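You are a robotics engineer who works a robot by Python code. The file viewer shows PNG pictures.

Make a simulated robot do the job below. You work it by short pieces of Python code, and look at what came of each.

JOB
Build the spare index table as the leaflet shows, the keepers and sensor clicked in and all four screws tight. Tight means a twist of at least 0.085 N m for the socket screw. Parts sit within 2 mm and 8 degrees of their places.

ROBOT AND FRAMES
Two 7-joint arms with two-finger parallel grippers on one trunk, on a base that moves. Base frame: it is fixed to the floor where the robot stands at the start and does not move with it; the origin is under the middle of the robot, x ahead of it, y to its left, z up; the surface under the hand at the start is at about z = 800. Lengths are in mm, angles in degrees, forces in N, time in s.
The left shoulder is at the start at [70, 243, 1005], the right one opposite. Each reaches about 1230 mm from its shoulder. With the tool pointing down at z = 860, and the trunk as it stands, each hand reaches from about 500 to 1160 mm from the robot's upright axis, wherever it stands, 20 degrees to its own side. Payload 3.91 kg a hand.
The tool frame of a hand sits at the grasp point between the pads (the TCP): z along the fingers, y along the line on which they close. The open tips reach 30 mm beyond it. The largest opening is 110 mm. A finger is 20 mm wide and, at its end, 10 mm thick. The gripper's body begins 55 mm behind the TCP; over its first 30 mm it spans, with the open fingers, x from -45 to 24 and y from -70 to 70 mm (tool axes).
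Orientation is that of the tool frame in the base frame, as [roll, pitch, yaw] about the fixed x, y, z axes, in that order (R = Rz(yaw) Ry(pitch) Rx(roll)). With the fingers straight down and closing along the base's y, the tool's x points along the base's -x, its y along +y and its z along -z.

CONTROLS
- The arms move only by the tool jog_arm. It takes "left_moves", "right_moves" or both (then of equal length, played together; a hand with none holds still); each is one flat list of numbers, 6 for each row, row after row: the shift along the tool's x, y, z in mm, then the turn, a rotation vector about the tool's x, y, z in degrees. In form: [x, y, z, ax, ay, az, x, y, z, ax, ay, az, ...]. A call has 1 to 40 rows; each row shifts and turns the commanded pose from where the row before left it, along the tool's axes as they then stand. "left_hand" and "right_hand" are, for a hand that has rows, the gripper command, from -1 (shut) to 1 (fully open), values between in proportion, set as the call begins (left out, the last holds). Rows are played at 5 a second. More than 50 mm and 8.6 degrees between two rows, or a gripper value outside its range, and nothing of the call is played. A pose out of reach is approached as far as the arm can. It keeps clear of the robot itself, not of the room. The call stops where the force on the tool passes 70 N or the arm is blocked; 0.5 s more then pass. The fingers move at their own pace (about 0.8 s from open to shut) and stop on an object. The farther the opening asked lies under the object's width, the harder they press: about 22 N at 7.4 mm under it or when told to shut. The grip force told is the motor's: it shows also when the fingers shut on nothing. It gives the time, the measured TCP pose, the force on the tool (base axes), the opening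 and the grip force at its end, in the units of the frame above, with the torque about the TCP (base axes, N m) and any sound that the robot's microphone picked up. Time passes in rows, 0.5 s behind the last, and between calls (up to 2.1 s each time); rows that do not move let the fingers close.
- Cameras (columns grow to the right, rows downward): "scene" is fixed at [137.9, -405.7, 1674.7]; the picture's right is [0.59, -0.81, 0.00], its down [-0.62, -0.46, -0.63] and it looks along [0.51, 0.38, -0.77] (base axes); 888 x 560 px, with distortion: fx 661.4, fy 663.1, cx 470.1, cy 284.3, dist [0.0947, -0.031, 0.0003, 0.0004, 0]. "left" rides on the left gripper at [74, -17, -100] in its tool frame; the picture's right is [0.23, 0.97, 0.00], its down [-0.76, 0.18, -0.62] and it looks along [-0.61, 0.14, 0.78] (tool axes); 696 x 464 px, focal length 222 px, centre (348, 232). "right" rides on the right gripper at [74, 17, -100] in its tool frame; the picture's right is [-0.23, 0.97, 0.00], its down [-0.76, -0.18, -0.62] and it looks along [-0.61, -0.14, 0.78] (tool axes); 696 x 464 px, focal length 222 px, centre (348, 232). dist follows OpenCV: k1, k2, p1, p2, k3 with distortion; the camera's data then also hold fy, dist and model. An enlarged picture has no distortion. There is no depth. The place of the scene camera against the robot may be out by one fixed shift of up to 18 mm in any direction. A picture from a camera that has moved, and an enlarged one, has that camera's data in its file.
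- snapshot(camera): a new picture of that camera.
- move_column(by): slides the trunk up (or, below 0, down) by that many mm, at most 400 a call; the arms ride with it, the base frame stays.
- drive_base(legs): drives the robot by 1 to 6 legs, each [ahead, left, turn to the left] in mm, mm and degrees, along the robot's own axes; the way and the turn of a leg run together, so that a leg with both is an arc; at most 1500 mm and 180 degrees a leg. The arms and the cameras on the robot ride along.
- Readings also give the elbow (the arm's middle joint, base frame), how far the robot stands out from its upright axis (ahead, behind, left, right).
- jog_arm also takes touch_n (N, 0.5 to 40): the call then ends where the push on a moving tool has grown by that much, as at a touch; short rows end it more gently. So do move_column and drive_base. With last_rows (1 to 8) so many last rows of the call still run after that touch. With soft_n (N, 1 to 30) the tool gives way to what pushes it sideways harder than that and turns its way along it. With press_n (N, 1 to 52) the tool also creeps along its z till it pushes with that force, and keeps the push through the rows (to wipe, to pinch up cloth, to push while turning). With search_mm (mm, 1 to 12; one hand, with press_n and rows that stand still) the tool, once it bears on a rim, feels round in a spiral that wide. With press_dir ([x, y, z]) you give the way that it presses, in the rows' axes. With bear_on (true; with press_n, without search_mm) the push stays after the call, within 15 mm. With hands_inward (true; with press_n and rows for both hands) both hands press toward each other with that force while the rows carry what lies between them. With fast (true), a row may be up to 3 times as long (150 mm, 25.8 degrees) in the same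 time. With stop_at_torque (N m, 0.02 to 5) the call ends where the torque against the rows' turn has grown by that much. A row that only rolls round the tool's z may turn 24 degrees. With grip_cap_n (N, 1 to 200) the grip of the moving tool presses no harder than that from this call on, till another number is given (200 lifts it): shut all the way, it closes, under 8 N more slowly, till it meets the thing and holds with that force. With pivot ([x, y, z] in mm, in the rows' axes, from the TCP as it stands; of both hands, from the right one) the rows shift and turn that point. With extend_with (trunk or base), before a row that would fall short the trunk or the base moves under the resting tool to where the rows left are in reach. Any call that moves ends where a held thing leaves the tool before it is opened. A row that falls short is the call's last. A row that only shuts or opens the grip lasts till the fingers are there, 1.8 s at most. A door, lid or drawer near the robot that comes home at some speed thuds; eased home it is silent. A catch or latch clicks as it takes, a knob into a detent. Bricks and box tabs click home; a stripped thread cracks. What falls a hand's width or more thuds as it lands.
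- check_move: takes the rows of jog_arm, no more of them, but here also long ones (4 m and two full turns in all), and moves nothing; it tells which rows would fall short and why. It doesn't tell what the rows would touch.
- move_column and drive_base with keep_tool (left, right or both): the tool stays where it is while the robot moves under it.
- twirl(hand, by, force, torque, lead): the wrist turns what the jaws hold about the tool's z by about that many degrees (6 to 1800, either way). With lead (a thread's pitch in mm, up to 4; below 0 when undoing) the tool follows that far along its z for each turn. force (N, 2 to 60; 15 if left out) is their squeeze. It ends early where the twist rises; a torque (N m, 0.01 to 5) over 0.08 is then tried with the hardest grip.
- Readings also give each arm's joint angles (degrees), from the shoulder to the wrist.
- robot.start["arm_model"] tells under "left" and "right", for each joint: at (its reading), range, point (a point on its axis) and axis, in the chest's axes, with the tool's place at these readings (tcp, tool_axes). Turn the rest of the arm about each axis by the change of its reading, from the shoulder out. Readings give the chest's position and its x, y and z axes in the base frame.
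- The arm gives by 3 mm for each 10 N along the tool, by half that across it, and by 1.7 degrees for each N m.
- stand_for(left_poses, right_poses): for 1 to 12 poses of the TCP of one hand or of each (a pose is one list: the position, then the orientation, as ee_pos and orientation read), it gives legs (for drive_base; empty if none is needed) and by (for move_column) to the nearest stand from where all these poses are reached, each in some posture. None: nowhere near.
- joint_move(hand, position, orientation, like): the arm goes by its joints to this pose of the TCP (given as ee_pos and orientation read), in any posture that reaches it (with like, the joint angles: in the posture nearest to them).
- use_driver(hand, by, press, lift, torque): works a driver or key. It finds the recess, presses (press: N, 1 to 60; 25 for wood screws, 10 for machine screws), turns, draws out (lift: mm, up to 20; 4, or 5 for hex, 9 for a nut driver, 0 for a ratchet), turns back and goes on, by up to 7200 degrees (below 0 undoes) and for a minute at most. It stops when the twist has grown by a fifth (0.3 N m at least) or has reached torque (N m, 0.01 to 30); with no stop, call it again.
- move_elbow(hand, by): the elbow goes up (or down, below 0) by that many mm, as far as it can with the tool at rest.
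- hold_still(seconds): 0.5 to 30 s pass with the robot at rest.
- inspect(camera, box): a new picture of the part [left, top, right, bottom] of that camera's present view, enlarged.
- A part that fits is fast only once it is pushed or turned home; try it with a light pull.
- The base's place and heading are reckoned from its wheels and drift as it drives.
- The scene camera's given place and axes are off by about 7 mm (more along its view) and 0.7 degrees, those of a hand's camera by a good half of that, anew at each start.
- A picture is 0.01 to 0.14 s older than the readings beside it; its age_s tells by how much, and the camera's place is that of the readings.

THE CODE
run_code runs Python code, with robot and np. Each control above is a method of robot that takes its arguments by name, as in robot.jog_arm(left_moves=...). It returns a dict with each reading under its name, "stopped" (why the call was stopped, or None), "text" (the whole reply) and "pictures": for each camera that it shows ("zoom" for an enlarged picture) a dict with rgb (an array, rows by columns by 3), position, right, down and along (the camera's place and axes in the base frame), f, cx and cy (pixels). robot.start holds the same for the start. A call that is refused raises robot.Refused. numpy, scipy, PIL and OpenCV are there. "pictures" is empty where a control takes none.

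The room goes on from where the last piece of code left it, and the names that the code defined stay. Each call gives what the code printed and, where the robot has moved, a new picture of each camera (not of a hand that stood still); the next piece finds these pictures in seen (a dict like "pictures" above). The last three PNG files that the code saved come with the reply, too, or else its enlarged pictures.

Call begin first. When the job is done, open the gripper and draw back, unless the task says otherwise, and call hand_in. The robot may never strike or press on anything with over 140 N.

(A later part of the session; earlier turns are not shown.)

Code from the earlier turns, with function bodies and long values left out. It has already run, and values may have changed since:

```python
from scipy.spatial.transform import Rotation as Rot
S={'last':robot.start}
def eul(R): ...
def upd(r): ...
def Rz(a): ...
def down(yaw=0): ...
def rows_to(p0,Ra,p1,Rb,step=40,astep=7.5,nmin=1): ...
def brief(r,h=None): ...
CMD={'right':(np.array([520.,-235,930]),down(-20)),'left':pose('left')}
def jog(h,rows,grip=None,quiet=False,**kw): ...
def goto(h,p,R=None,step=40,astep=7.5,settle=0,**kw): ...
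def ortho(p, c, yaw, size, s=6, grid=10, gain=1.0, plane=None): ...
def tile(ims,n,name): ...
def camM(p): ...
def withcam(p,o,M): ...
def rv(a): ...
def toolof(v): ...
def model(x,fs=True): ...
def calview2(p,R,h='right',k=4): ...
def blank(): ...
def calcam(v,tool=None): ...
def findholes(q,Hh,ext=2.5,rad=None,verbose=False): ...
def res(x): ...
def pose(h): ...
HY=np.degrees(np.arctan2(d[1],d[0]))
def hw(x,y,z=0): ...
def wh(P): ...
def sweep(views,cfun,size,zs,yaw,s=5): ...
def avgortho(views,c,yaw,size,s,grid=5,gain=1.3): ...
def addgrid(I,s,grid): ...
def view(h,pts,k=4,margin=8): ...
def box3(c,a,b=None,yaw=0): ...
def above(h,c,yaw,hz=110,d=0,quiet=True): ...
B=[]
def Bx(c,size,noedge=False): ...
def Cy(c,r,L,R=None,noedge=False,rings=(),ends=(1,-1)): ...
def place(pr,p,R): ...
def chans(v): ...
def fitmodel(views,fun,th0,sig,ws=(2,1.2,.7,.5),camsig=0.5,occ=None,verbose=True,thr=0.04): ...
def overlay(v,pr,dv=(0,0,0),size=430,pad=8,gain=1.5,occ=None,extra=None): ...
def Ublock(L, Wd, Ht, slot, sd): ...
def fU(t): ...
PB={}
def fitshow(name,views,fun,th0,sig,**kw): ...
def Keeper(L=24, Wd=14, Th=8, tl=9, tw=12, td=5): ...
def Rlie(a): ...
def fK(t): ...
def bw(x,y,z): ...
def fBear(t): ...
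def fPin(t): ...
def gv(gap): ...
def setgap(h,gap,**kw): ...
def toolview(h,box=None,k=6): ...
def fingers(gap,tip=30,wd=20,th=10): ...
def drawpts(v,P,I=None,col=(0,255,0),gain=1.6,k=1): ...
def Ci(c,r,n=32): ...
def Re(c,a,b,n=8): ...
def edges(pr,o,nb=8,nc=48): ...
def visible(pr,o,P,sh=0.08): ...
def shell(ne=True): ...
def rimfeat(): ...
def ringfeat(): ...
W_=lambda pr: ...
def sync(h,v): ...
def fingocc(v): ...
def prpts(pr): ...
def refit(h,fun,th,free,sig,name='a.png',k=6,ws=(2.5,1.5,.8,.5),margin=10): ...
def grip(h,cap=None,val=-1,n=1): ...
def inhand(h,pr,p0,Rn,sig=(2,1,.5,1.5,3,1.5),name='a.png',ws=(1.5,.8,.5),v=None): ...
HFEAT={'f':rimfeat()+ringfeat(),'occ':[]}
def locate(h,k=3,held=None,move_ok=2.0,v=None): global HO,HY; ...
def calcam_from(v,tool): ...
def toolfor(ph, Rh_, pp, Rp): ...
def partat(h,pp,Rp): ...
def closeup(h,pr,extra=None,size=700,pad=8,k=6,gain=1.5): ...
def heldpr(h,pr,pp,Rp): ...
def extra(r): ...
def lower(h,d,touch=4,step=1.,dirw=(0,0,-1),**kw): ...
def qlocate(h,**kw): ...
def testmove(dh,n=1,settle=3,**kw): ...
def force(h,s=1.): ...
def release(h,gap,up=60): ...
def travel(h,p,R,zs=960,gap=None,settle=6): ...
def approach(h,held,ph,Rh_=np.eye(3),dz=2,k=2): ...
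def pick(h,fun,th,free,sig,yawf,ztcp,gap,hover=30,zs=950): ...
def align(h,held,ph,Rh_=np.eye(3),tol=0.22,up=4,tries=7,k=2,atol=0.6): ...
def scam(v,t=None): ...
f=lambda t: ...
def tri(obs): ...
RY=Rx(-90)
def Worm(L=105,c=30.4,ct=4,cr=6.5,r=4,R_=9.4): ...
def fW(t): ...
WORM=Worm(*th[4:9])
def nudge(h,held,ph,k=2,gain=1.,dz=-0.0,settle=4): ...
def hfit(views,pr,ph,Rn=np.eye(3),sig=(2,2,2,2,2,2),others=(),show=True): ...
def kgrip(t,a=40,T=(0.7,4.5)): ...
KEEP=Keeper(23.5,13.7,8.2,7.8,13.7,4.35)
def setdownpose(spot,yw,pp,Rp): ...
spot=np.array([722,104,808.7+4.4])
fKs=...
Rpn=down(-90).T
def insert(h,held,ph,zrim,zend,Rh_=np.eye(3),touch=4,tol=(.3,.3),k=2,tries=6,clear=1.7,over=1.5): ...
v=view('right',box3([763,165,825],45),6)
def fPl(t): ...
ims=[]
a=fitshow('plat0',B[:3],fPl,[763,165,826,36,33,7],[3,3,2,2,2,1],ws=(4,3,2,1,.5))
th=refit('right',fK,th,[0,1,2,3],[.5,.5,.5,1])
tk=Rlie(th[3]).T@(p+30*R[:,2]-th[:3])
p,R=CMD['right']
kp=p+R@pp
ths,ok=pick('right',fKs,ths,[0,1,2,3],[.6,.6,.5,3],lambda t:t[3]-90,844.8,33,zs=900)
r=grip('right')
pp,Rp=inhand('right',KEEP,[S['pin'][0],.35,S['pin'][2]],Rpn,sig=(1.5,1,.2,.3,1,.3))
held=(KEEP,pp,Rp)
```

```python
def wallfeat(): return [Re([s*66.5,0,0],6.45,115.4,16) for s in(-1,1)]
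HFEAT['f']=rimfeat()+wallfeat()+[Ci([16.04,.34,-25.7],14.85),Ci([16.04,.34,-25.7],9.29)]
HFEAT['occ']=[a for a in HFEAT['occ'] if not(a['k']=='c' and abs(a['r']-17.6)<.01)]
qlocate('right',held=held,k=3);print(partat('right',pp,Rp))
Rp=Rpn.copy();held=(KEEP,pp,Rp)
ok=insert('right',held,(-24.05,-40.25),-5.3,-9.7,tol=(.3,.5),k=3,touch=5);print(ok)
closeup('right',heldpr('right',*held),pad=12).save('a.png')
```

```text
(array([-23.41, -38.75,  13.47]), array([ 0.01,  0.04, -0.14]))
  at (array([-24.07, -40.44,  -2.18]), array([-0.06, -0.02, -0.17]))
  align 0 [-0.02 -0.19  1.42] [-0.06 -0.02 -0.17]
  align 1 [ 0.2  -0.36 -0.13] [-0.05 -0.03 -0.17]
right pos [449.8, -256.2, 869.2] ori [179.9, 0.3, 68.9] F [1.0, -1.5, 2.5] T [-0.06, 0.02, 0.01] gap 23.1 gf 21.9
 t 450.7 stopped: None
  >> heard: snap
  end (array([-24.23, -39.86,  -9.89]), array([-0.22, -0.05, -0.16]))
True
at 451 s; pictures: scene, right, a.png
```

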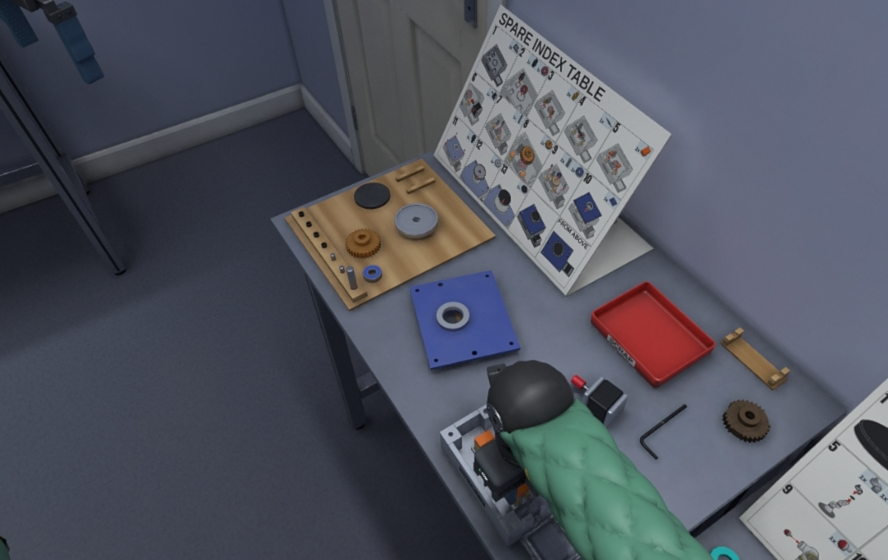

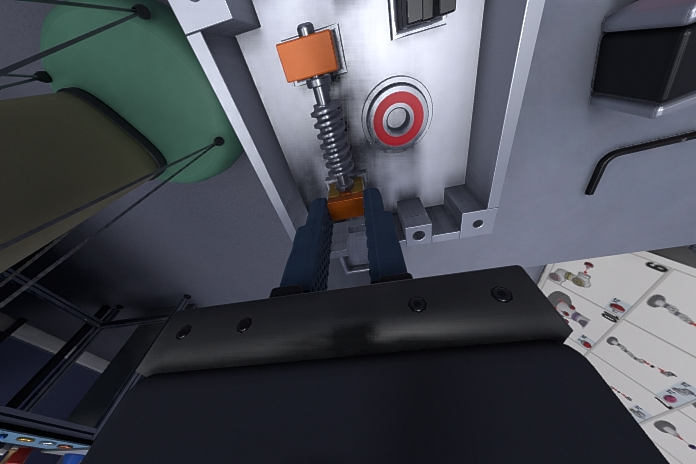

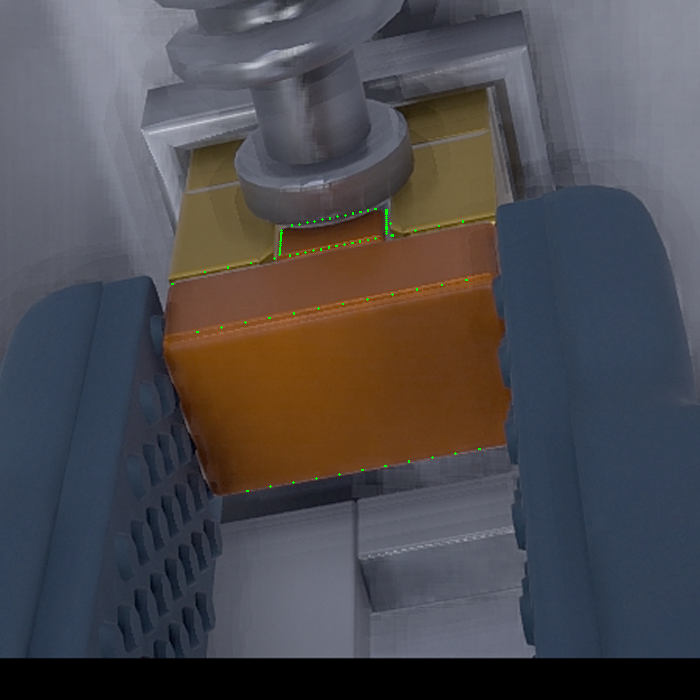

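```python
r=jog('right',[[0,0,.5,0,0,0]]*3,quiet=True);extra(r);force('right');r=jog('right',[[0,0,-1,0,0,0]]*2,quiet=True);release('right',30)
HFEAT['occ']+=[Bx([-24,-40,-5.7],[24,14,8],True)]
MV=[]
for yw,c in [(0,(-10,-70,70)),(-90,(-24,-130,70)),(-180,(-40,-70,70))]:
    r=goto('right',hw(*c),down(HY+yw),grip=1,settle=5,quiet=True)
    v=view('right',[hw(i*72,j) for i in(-1,1) for j in(82,-140)],4,3);MV.append(qlocate('right',v=v))
zs=np.arange(-42,-22,.5);sc_=sweep(MV,lambda z:hw(-24,-118,z),(62,40),zs,HY);print(zs[sc_.argmax()],(sc_*100).round())
tile([ortho(v,hw(-24,-105,zs[sc_.argmax()]),HY,(70,80),7,5,gain=1.5) for v in MV],3,'a.png')
mc=np.array([634,-283,825.]);MO=[]
for yw in(-180,-90,0):
    above('right',mc,HY+yw,100,0);MO.append(view('right',box3(mc,45,60,-21),6))
tile([ortho(v,mc+[0,0,21],HY,(70,110),5,10,gain=1.5) for v in MO],3,'b.png')
```

```text
F [1.5, -2.0, 5.8] T [-0.09, 0.02, 0.01]
right pos [449.3, -256.2, 868.9] ori [179.8, -0.3, 68.9] F [0.3, -0.8, -0.6] T [0.0, 0.03, 0.01] gap 30.1 gf 0.1
 t 453.8 stopped: None
-39.5 [59. 60. 61. 61. 61. 63. 62. 62. 61. 60. 57. 56. 54. 54. 53. 54. 55. 56. 57. 59. 59. 58. 56. 55. 53. 51. 50. 48. 46. 44. 44. 43. 41. 40. 40. 39. 39.
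 39. 39. 39.]
at 477 s; pictures: scene, right, a.png, b.png
```

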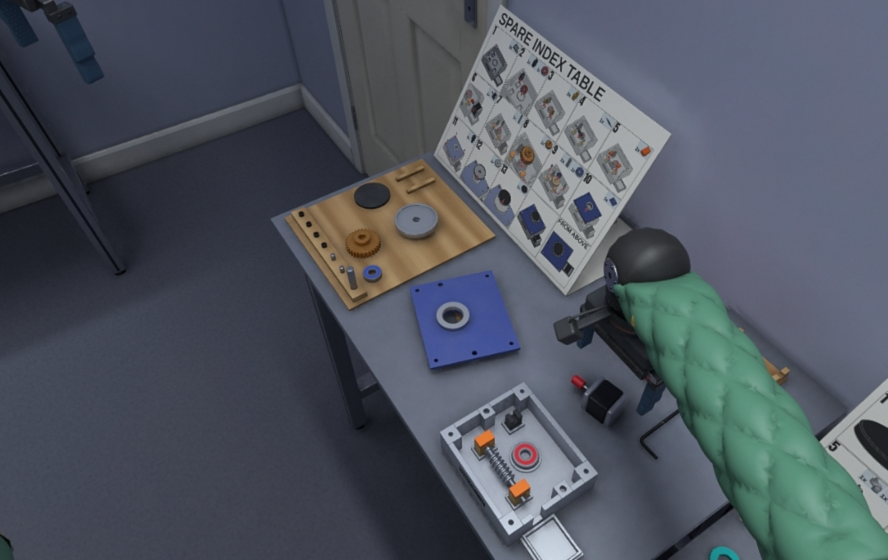

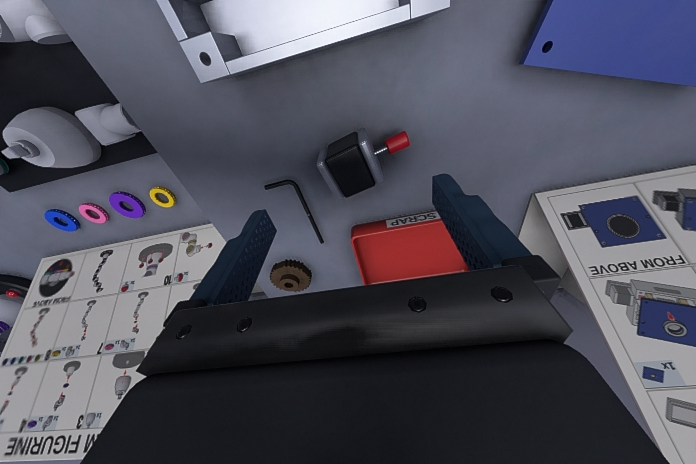

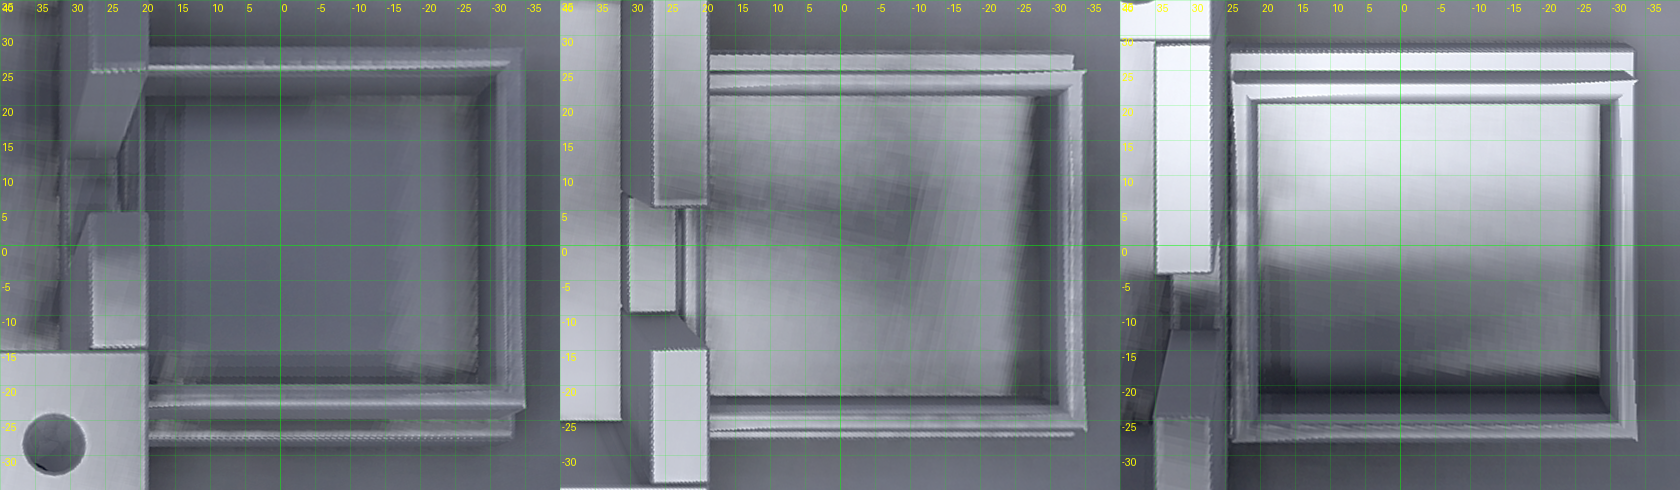

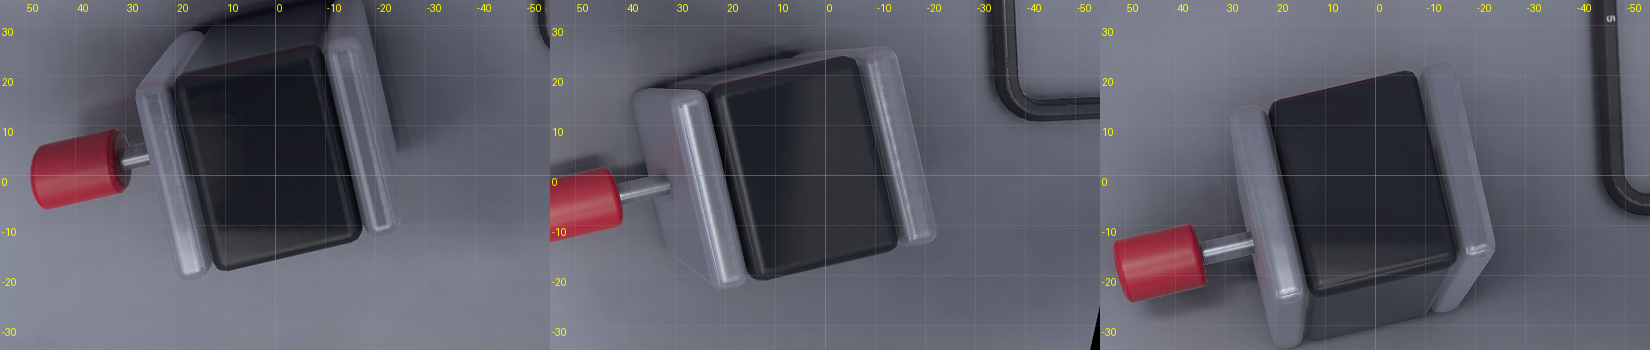

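```python
ims=[]
oc=lambda v:fingocc(v)+W_(shell())
def fTray(t): 
    cx,cy,a,b,zf,zt=t
    return W_([Re([cx,cy,zf],a,b,16),Re([cx,cy,zt],a+5.6,b+5.6,16)]+[Bx([cx+s*(a/2+1.5),cy,(zf+zt)/2],[2.6,b+5,zt-zf-.4],True) for s in(-1,1)]+[Bx([cx,cy+s*(b/2+1.5),(zf+zt)/2],[a+5,2.6,zt-zf-.4],True) for s in(-1,1)])
t=fitshow('tray',MV,fTray,[-24,-108.6,42.8,49.4,-39.7,-32.5],[1,1,1,1,1,1],occ=oc,camsig=.05,ws=(1.2,.8,.5))
def Motor(L=46,Wd=42,cap=7,cy=44,cl=18,cr=7): # origin at the bottom centre of the body, shaft to +y
    return [Bx([0,s*(L-cap)/2,Wd/2],[Wd-1.6,cap-1.2,Wd-1.6]) for s in(-1,1)]+[Bx([0,0,Wd/2],[Wd-2.4,L-2*cap-1,Wd-2.4]),Cy([0,cy,Wd/2],cr,cl,RY),Cy([0,L/2+5,Wd/2],2.5,9,RY,ends=())]
def fM(t): return place(Motor(*t[4:10]),t[:3],Rz(t[3]))
c0=mc+Rz(HY)@[1.5,3,0]
t=fitshow('motor',MO,fM,[c0[0],c0[1],804,HY+13.5,46,42,7,44,18,7],[2,2,1,3,3,2,2,4,3,1],ws=(3,2,1.2,.7))
tile([i.resize((495,495)) for i in ims],3,'a.png')
```

```text
tray fit [ -23.98 -109.08   43.12   49.03  -40.17  -31.81] sd [0.04 0.06 0.07 0.08 0.2  0.17] n 296 med 0.05
motor fit [ 635.94 -281.38  801.84   -7.84   47.77   42.12    7.77   45.42   17.63    6.8 ] sd [0.29 0.29 0.66 0.06 0.18 0.13 0.07 0.14 0.09 0.05] n 820 med 0.15
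at 477 s; pictures: a.png
```

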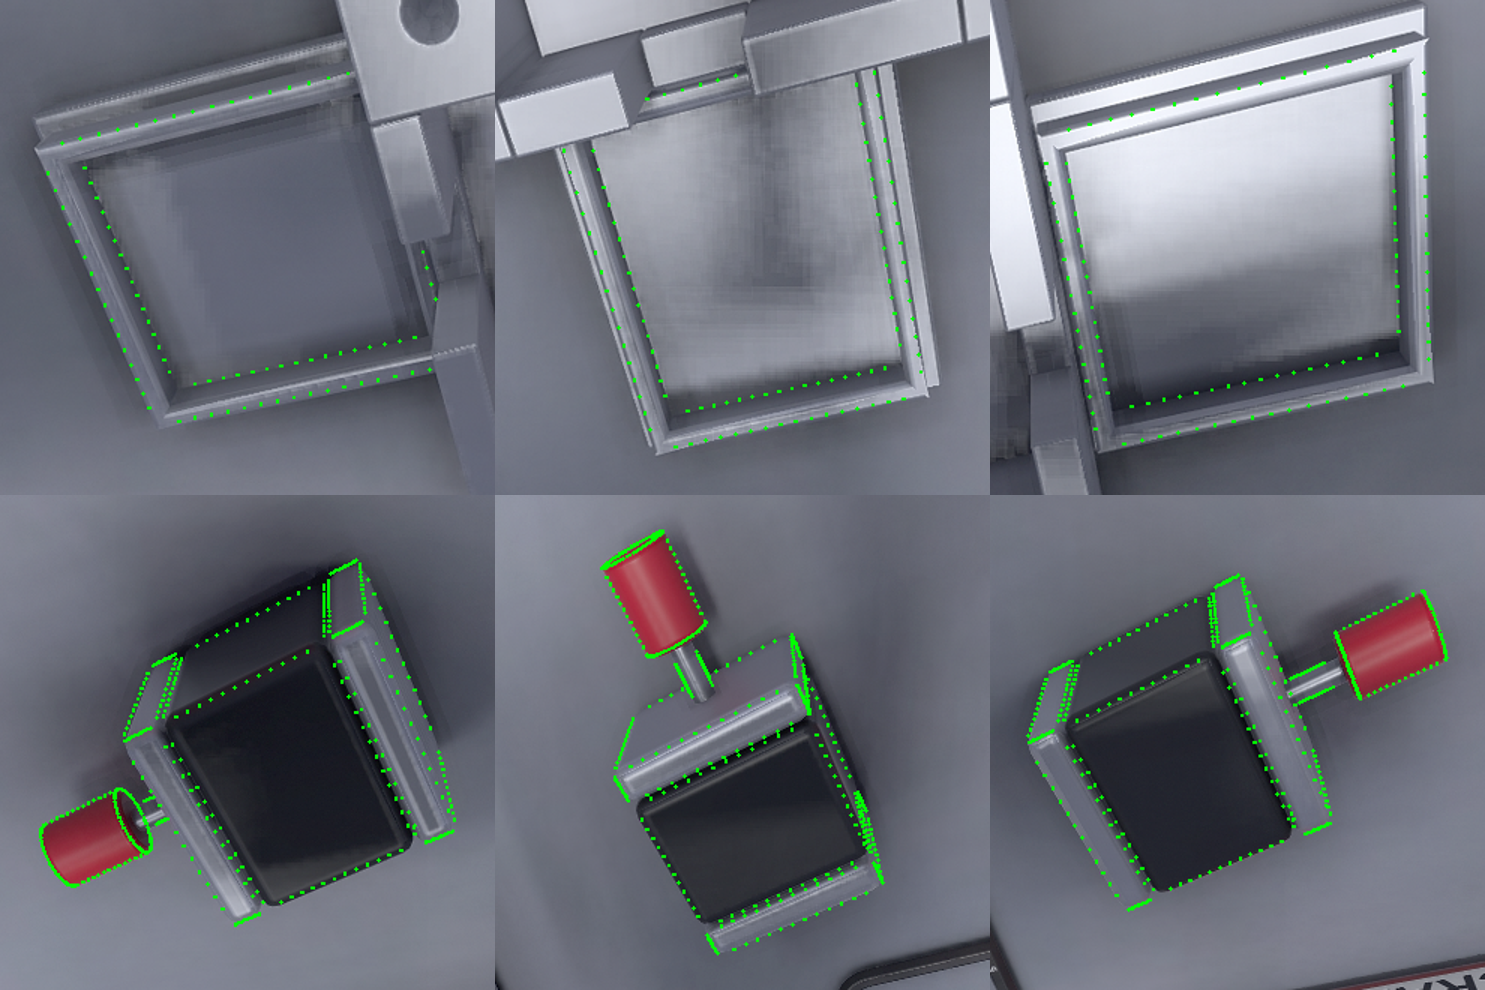

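```python
th=PB['motor'].copy();th[2]=802.2;MOT=Motor(*th[4:10])
th,ok=pick('right',fM,th,[0,1,3],[2,2,3],lambda t:t[3]-90,847.5,56,hover=45,zs=920)
assert ok and np.abs(S['pin'][:2]).max()<2
r=grip('right');r=goto('right',CMD['right'][0]+[0,0,15],step=3,quiet=True);force('right')
travel('right',hw(-24,-109,65),down(HY-90),zs=925)
pp,Rp=inhand('right',MOT,[S['pin'][0],.35,S['pin'][2]],Rpn,sig=(1.5,1,.2,.3,1,.3));held=(MOT,pp,Rp)
HFEAT['f']=rimfeat()+wallfeat()
locate('right',held=held);print(partat('right',pp,Rp));tile([S['ih'],S['hv']],2,'a.png');print(S['last']['right_joint angles'],S['last']['right_elbow'])
```

```text
right pos [634.5, -279.2, 893.7] ori [-179.9, -0.2, 82.1] F [-0.9, 0.6, -1.1] T [0.02, -0.04, -0.05] gap 56.0 gf 0.2
 t 480.9 stopped: None
fit [ 636.99 -281.34   -7.33] sd [0.05 0.04 0.1 ] n 228 med 0.13
right pos [636.6, -281.0, 847.1] ori [179.8, 0.2, 82.6] F [-0.3, -0.4, 0.6] T [0.0, 0.0, -0.01] gap 56.0 gf 0.0
 t 483.5 stopped: None
fit [ 636.39 -280.78   -7.38] sd [0.05 0.05 0.09] n 249 med 0.13
in tool [ 0.9  -0.67 45.29]
right pos [636.9, -280.3, 848.1] ori [179.8, 0.4, 82.5] F [0.9, -1.0, 1.0] T [-0.14, 0.1, 0.05] gap 42.1 gf 22.4
 t 484.5 stopped: None
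  F [0.1, -0.7, -4.8] T [-0.01, 0.02, -0.03]
right pos [426.9, -321.4, 912.1] ori [-179.7, -0.4, 69.0] F [-0.4, 0.0, -2.9] T [0.0, 0.01, 0.0] gap 42.1 gf 21.5
 t 490.8 stopped: None
fit [ 1.59  0.76 45.14  0.22  0.54 -0.32] sd [0.13 0.14 0.14 0.22 0.2  0.14] n 203 med 0.13
housing seen at offset [-0.64  0.39  0.35] yaw -0.01 sd [0.06 0.04 0.11 0.03]
(array([ -22.21, -107.95,   19.01]), array([0.95, 0.56, 0.31]))
[75.0, 77.0, -89.6, 132.0, -102.1, 81.3, -13.1] [111.0, -709.7, 1185.6]
at 491 s; pictures: scene, right, a.png
```

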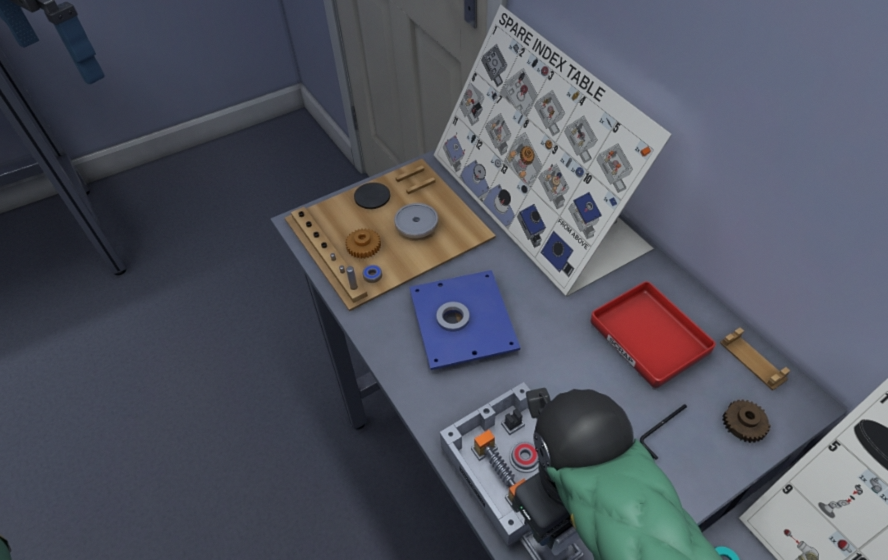

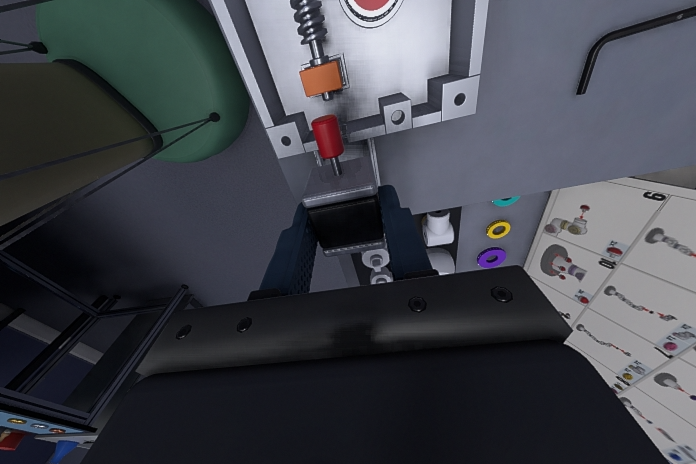

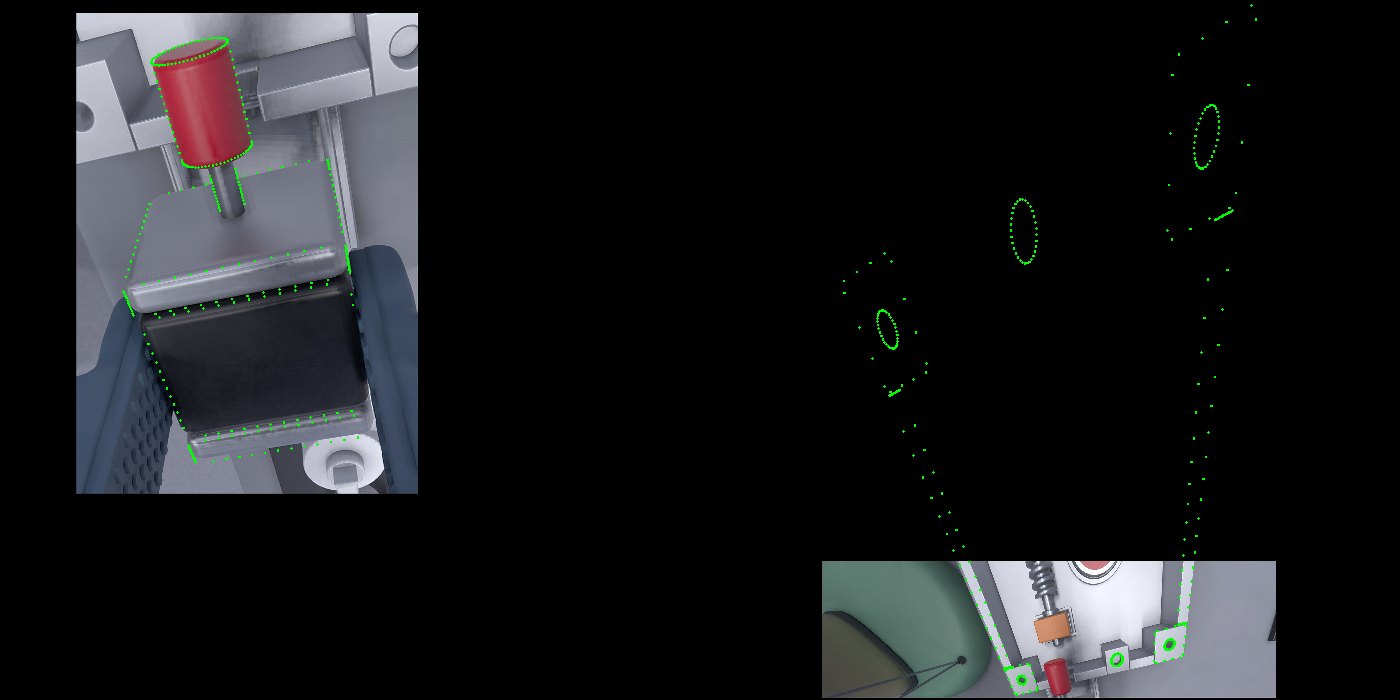

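```python
MOT2=[dict(a,ne=(a['k']=='b')) for a in MOT]
pp,Rp=inhand('right',MOT2,[1.2,.4,45.4],Rpn,sig=(1.5,1,.05,.05,.05,.05),v=S['tv']);Rp=Rpn.copy();held=(MOT,pp,Rp)
ok=insert('right',held,(-24,-109),-31.8,-40.2,tol=(.35,.35),k=3,touch=5);print(ok)
closeup('right',heldpr('right',*held),pad=12).save('a.png')
```

```text
fit [ 1.41  0.41 45.4   0.    0.   -0.  ] sd [0.06 0.07 0.05 0.05 0.05 0.05] n 101 med 0.07
  at (array([ -24.4, -108.9,  -27.6]), array([ 0.12, -0.05,  0.06]))
  align 0 [-0.4  0.1  2.5] [ 0.12 -0.05  0.06]
  align 1 [-0.07 -0.29 -0.47] [ 0.2  -0.14  0.08]
right pos [424.5, -321.1, 856.0] ori [179.9, -0.1, 69.1] F [1.9, 0.3, -2.1] T [-0.01, -0.02, 0.01] gap 42.1 gf 22.3
 t 498.4 stopped: stopped in row 12 (right hand): the force on the tool changed by as much as was asked; the commanded pose now lies on the row's line, as far along as the tool got
  >> stopped in row 12 (right hand): the force on the tool changed by as much as was asked; the commanded pose now lies on the row's line, as far along as the tool got
  end (array([ -24.13, -108.8 ,  -38.06]), array([ 0.14, -0.1 ,  0.08]))
False
at 498 s; pictures: scene, right, a.png
```

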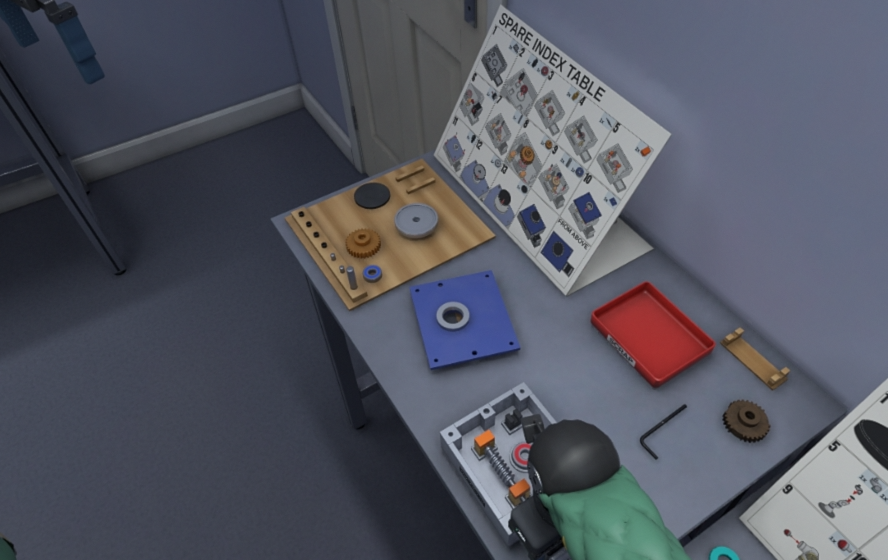

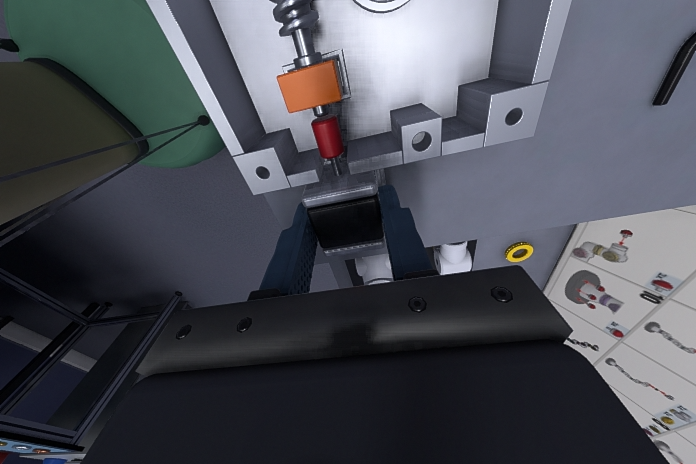

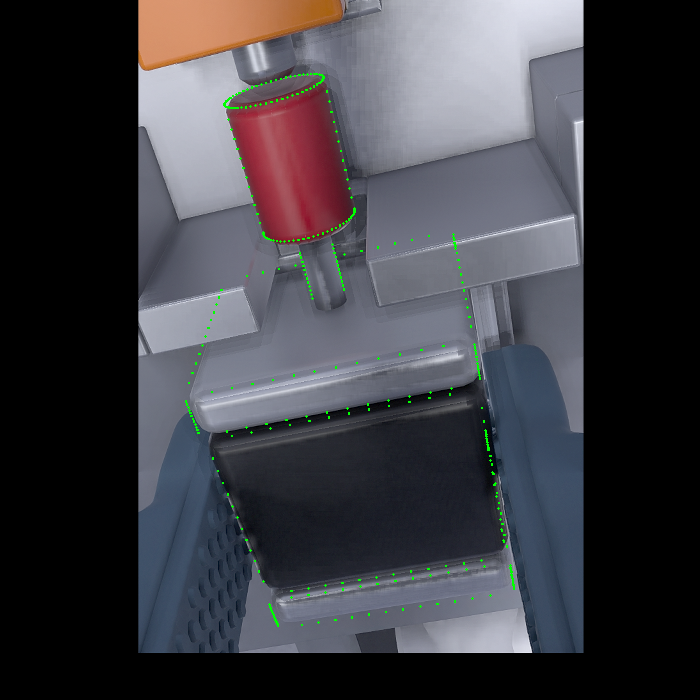

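```python
for i in range(4):
    r=jog('right',[[0,0,1,0,0,0],[0]*6],quiet=True);F=force('right',.5);qlocate('right',held=held,k=2);print(partat('right',pp,Rp))
    if F[2]>4:break
blank()
```

```text
F [1.4, 2.4, -1.3] T [0.04, 0.01, 0.0]
(array([ -24.07, -108.88,  -37.99]), array([ 0.23, -0.1 ,  0.05]))
  F [0.4, 3.0, 3.8] T [-0.02, 0.11, 0.06]
(array([ -24.08, -108.87,  -38.08]), array([ 0.07, -0.05,  0.04]))
  F [0.0, 2.6, 3.4] T [-0.02, 0.07, 0.0]
(array([ -24.06, -108.87,  -38.1 ]), array([ 0.07, -0.04,  0.03]))
  F [0.6, 2.8, 6.3] T [-0.11, 0.11, 0.01]
(array([ -24.04, -108.87,  -38.15]), array([-0.04, -0.05,  0.03]))
at 502 s; pictures: scene, n.png
```

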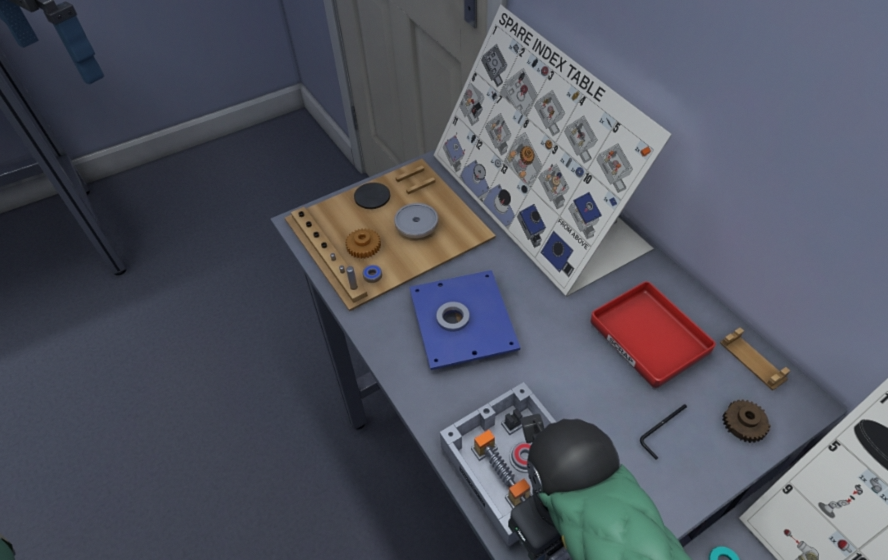

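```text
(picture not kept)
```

```python
r=jog('right',[[0,0,-1,0,0,0]]*2,quiet=True);release('right',52,up=60)
MV2=[]
for yw,c in [(-90,(-24,-100,70)),(-180,(-30,-70,70)),(0,(-20,-80,75))]:
    r=goto('right',hw(*c),down(HY+yw),grip=1,settle=5,quiet=True)
    v=view('right',[hw(i*72,j) for i in(-1,1) for j in(82,-140)],4,3);MV2.append(qlocate('right',v=v))
ims=[];tm=hfit(MV2,MOT,(-24,-109,-39),sig=(2,2,2,2,2,2));tm2=hfit(MV2,MOT2,(-24,-109,-39),sig=(2,2,2,.01,.01,.01),show=False)
tw=hfit(MV2,WORM,(-24,0,-19),sig=(2,2,2,2,.01,2),others=HFEAT['occ'][:3],show=False)
tile([i.resize((560,560)) for i in ims],3,'a.png')
```

```text
right pos [424.0, -321.3, 855.7] ori [179.9, 0.0, 68.9] F [-0.6, -0.1, 0.3] T [-0.01, 0.0, -0.01] gap 52.0 gf 0.2
 t 504.6 stopped: None
fit [ -23.48 -109.43  -39.24   -0.54   -0.95    0.53] sd [0.07 0.06 0.11 0.1  0.12 0.06] n 714 med 0.15
fit [ -24.23 -109.21  -39.72    0.     -0.      0.  ] sd [0.05 0.05 0.13 0.01 0.01 0.01] n 246 med 0.09
fit [-24.21  -0.65 -18.74   0.47   0.    -0.53] sd [0.05 0.05 0.11 0.13 0.01 0.06] n 403 med 0.14
at 516 s; pictures: scene, right, a.png
```

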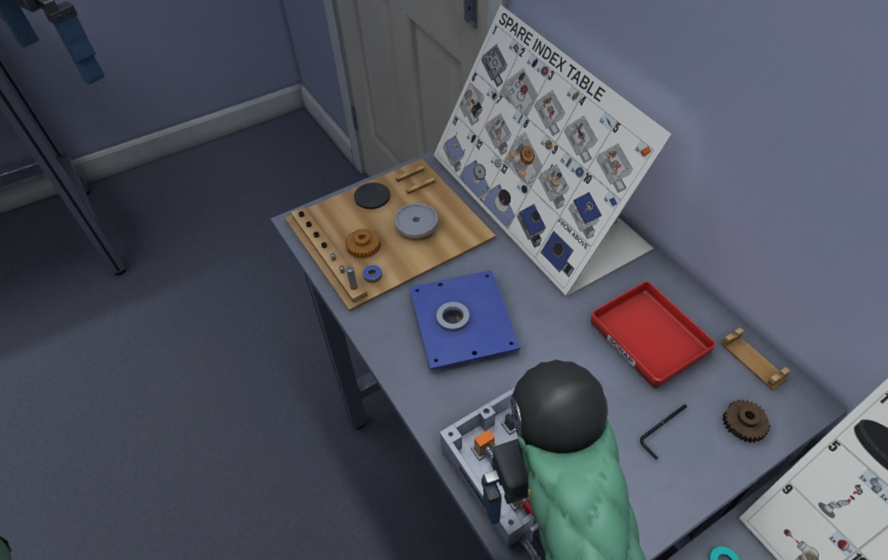

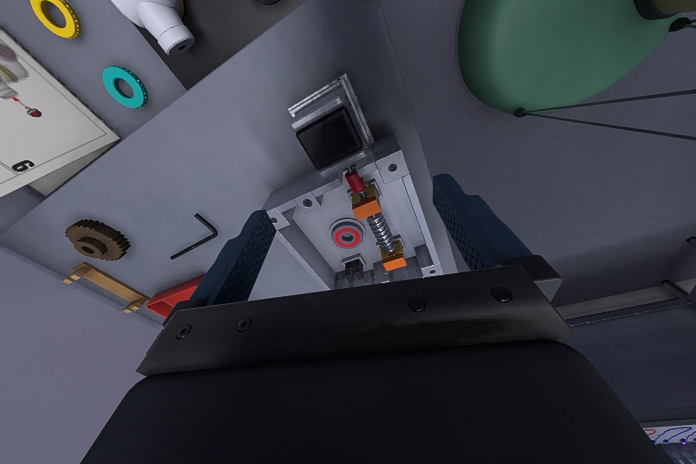

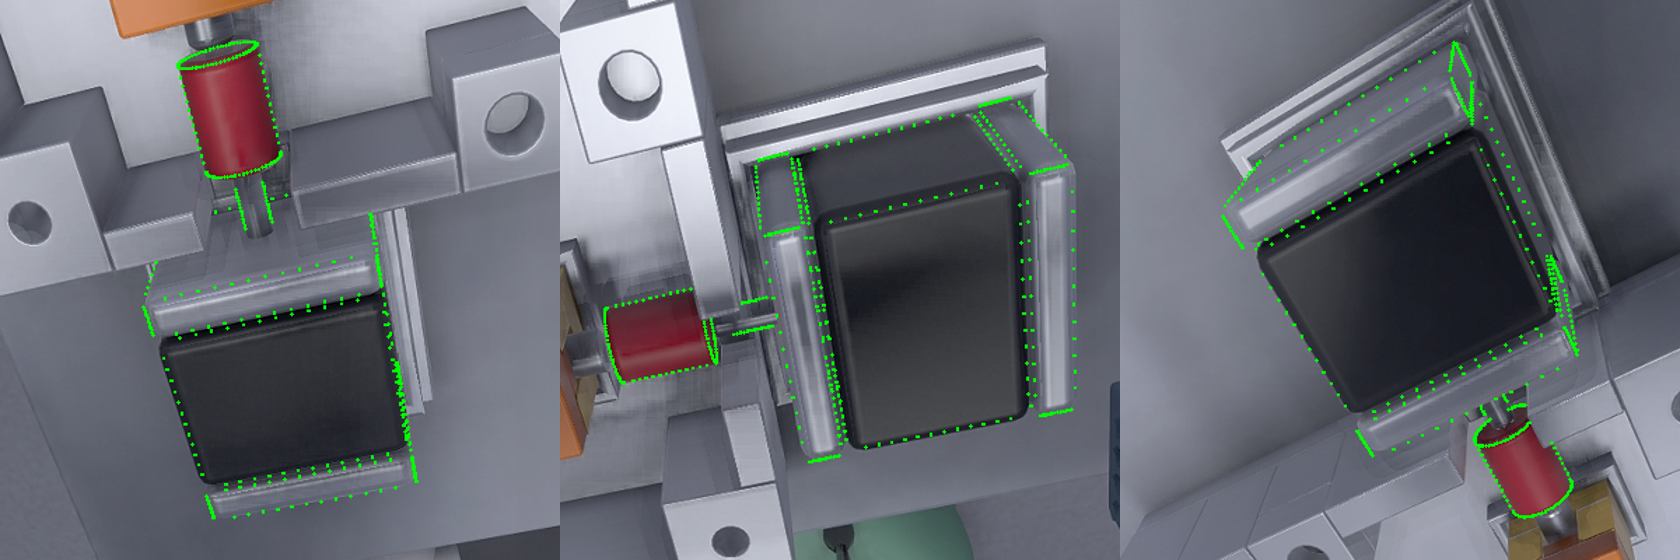

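```python
print(r['text'][-900:]);print(pose('right')[0],eul(pose('right')[1]),CMD['right'][0],eul(CMD['right'][1]))
r=jog('right',[[0,0,-10,0,0,-20]]*2+[[0,0,0,0,0,-20]]*2+[[0]*6]*4);print(r['right_joint angles'],r['right_elbow'])
```

```text
10.0
left_grasp_force: 0.0
left_joint angles: [83.7, 66.8, -54.4, 128.3, 107.3, -114.5, 64.5]
left_elbow: [200.4, 778.4, 1221.2]
right_ee_pos: [437.9, -290.8, 919.4]
right_orientation: [-179.9, 0.3, -124.6]
right_contact_force: [-0.5, 0.4, -0.5]
right_ft_torque: [0.0, 0.0, 0.01]
right_finger_gap: 110.0
right_grasp_force: 0.1
right_joint angles: [18.4, 52.1, -18.7, 132.0, -116.4, 115.1, 172.9]
right_elbow: [102.6, -611.3, 914.0]
right hand out of reach, approached as far as the arm can: row 15 (row 15: joint 6, 7 at its end (1 is at the shoulder); short by 1.0 mm and 7.0 degrees)
right joints allow a turn about the tool's z of: [0.0, -350.0]
trunk travel left (down, up): [-669.0, 271.0]
robot x, y, heading: [-107.8, 53.6, 0.1]
stands out: [613.0, 270.0, 821.0, 761.0]
chest position: [-100.6, 50.4, 1224.9]
chest axes: [[1.0, 0.0012, -0.0068], [-0.0012, 1.0, -0.0004], [0.0068, 0.0004, 1.0]]
[ 438.93 -291.96  919.62] [-179.9    0.3 -124.6] [ 439.29 -292.    918.96] [-179.87    0.31 -124.57]
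Traceback (most recent call last):
  File "code73", line 3, in <module>
    r=jog('right',[[0,0,-10,0,0,-20]]*2+[[0,0,0,0,0,-20]]*2+[[0]*6]*4);print(r['right_joint angles'],r['right_elbow'])
  File "code14", line 7, in jog
    r=upd(robot.jog_arm(**a,**kw))
          ~~~~~~~~~~~~~^^^^^^^^^^
Refused: row 1 steps farther than a row can; nothing moved
at 516 s; pictures: scene
```

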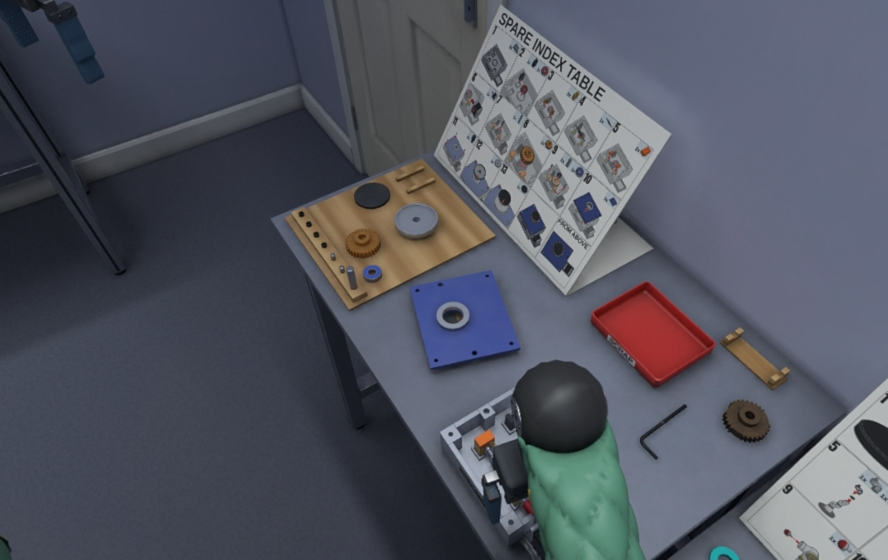

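```python
r=jog('right',[[0,0,0,0,0,-15]]*10+[[0]*6]*3);extra(r);print(r['right_joint angles'],r['right_elbow'])
r=upd(robot.move_elbow(hand='right',by=min(400,1220-r['right_elbow'][2])));extra(r);print(r['right_joint angles'],r['right_elbow']);brief(r,'right');CMD['right']=pose('right')
_rows_to=rows_to
def rows_to(p0,Ra,p1,Rb,step=40,astep=7.5,nmin=1):
    rvv=np.degrees(Rot.from_matrix(Ra.T@Rb).as_rotvec())
    if np.linalg.norm(rvv)>100 and abs(rvv[2])>.9*np.linalg.norm(rvv) and S.get('hand','right')=='right':
        q7=S['last']['right_joint angles'][6]
        if abs(q7+rvv[2])>abs(q7+rvv[2]-360*np.sign(rvv[2]))+10:
            a=rvv[2]-360*np.sign(rvv[2]);Rm=Ra@Rz(a/2);pm=(p0+np.asarray(p1))/2;print('  (turning the long way round)')
            return _rows_to(p0,Ra,pm,Rm,step,astep)+_rows_to(pm,Rm,p1,Rb,step,astep)
    return _rows_to(p0,Ra,p1,Rb,step,astep,nmin)
def extra(r):
    keys=('time_s','left_','right_','trunk','robot x','stands','chest','right joints','left joints')
    t=[l for l in r['text'].split('\n') if l and not l.startswith(keys)]
    if t: print('  >>',' | '.join(t)[:600])
_jog=jog
def jog(h,rows,grip=None,quiet=False,**kw):
    r=_jog(h,rows,grip,quiet,**kw)
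    if 'out of reach' in r['text']: extra(r);CMD[h]=pose(h)
    return r
r=goto('right',hw(0,0,90),down(HY-45),settle=5);locate('right');print(r['right_joint angles']);S['hv'].save('a.png')
```

```text
right pos [437.6, -290.8, 921.8] ori [180.0, -0.2, 25.9] F [-0.1, 0.5, 0.2] T [0.02, 0.01, 0.01] gap 110.0 gf 0.1
 t 518.2 stopped: None
[35.2, 66.6, -42.5, 132.0, -107.9, 98.6, 29.5] [121.0, -678.3, 1046.1]
[90.0, 72.6, -105.2, 131.9, -100.9, 78.3, 34.7] [154.9, -696.2, 1216.1]
right pos [437.7, -291.0, 922.0] ori [179.9, -0.3, 25.8] F [0.2, 0.1, -0.2] T [-0.01, 0.01, 0.05] gap 110.0 gf 0.0
 t 521.4 stopped: None
right pos [488.2, -226.2, 935.4] ori [-180.0, -0.1, 113.6] F [-0.2, -1.0, 0.5] T [0.01, -0.04, 0.0] gap 110.0 gf 0.0
 t 524.9 stopped: None
housing seen at offset [-0.41  0.14  0.97] yaw 0.02 sd [0.03 0.03 0.07 0.02]
[92.3, 62.7, -105.2, 127.2, -97.5, 78.7, -48.4]
at 525 s; pictures: scene, right, a.png
```

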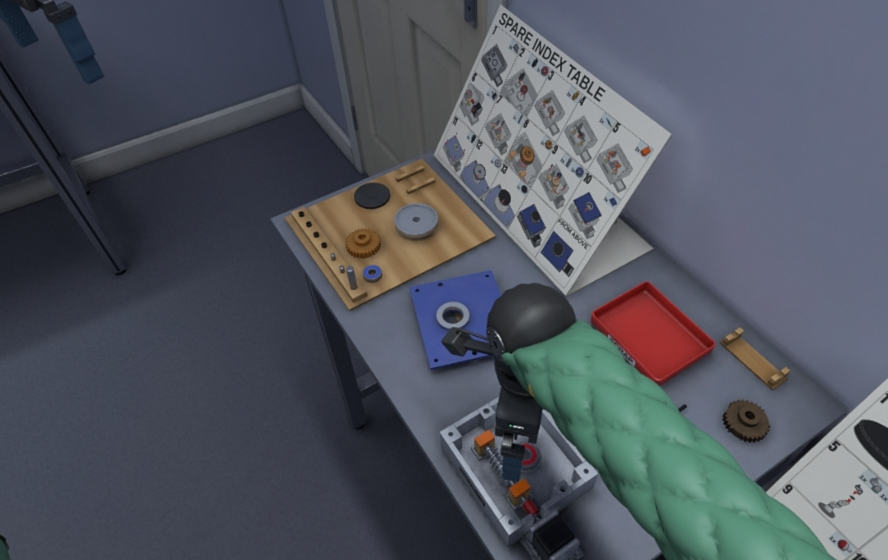

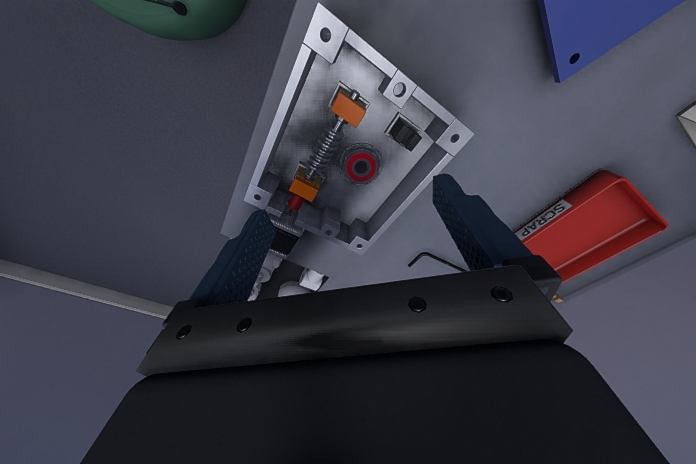

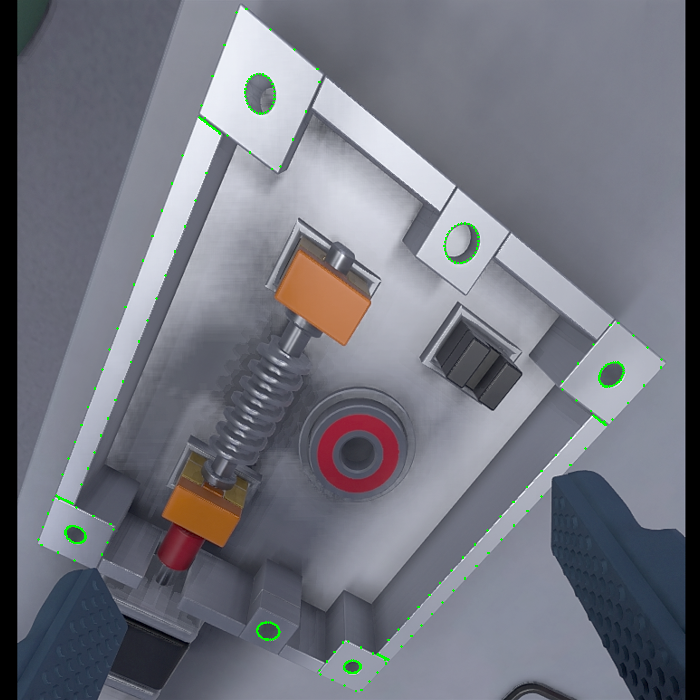

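```python
cS=np.array([612,185,835.]);SV=[]
travel('right',cS+[0,0,110],down(HY-45),zs=960)
for yw in(-180,-90,0):
    above('right',cS,HY+yw,105,10);SV.append(view('right',[[585,152,870],[585,152,815],[610,220,835],[627,150,815],[665,212,835],[690,212,810],[665,240,810],[665,180,810]],6,10))
def Pin(r,z0,z1,ch=1.): return [Cy([0,0,(z0+z1-ch)/2],r,z1-ch-z0,ends=()),Ci([0,0,z1],r-ch,24),Cy([0,0,z1-ch/2],r-ch,ch,noedge=True)]
def fP2(t): return place(Pin(t[4],t[2],t[3],t[5]),[t[0],t[1],0],np.eye(3))
ims=[]
fitshow('shaft',SV,fP2,[585,151.8,821,868.5,6,1.2],[1,1,.01,2,.05,.5],occ=fingocc,ws=(1.5,1,.6,.4))
fitshow('d1',SV,fP2,[609.7,219.7,821,833.5,4,1.2],[1,1,.01,2,.05,.5],occ=fingocc,ws=(1.2,.8,.6,.4))
fitshow('d2',SV,fP2,[598,188.5,821,833.5,4,1.2],[1,1,.01,2,.05,.5],occ=fingocc,ws=(1.2,.8,.6,.4))
tile(ims,3,'a.png')
tile([ortho(v,[668,209,825],HY,(80,80),6,10,gain=1.4) for v in SV],3,'b.png')
```

```text
right pos [608.7, 186.4, 946.8] ori [179.9, 0.1, 114.2] F [0.6, 0.4, -1.0] T [0.01, 0.01, -0.01] gap 110.0 gf 0.0
 t 530.4 stopped: None
shaft fit [586.05 150.8  821.   866.84   5.98   1.37] sd [0.32 0.34 0.01 0.71 0.04 0.06] n 120 med 0.09
d1 fit [610.93 219.08 821.   832.9    3.98   1.03] sd [0.3  0.29 0.01 0.87 0.04 0.07] n 100 med 0.09
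d2 fit [599.29 188.44 821.   832.89   3.98   1.26] sd [0.31 0.29 0.01 0.86 0.04 0.07] n 116 med 0.10
at 543 s; pictures: scene, right, a.png, b.png
```

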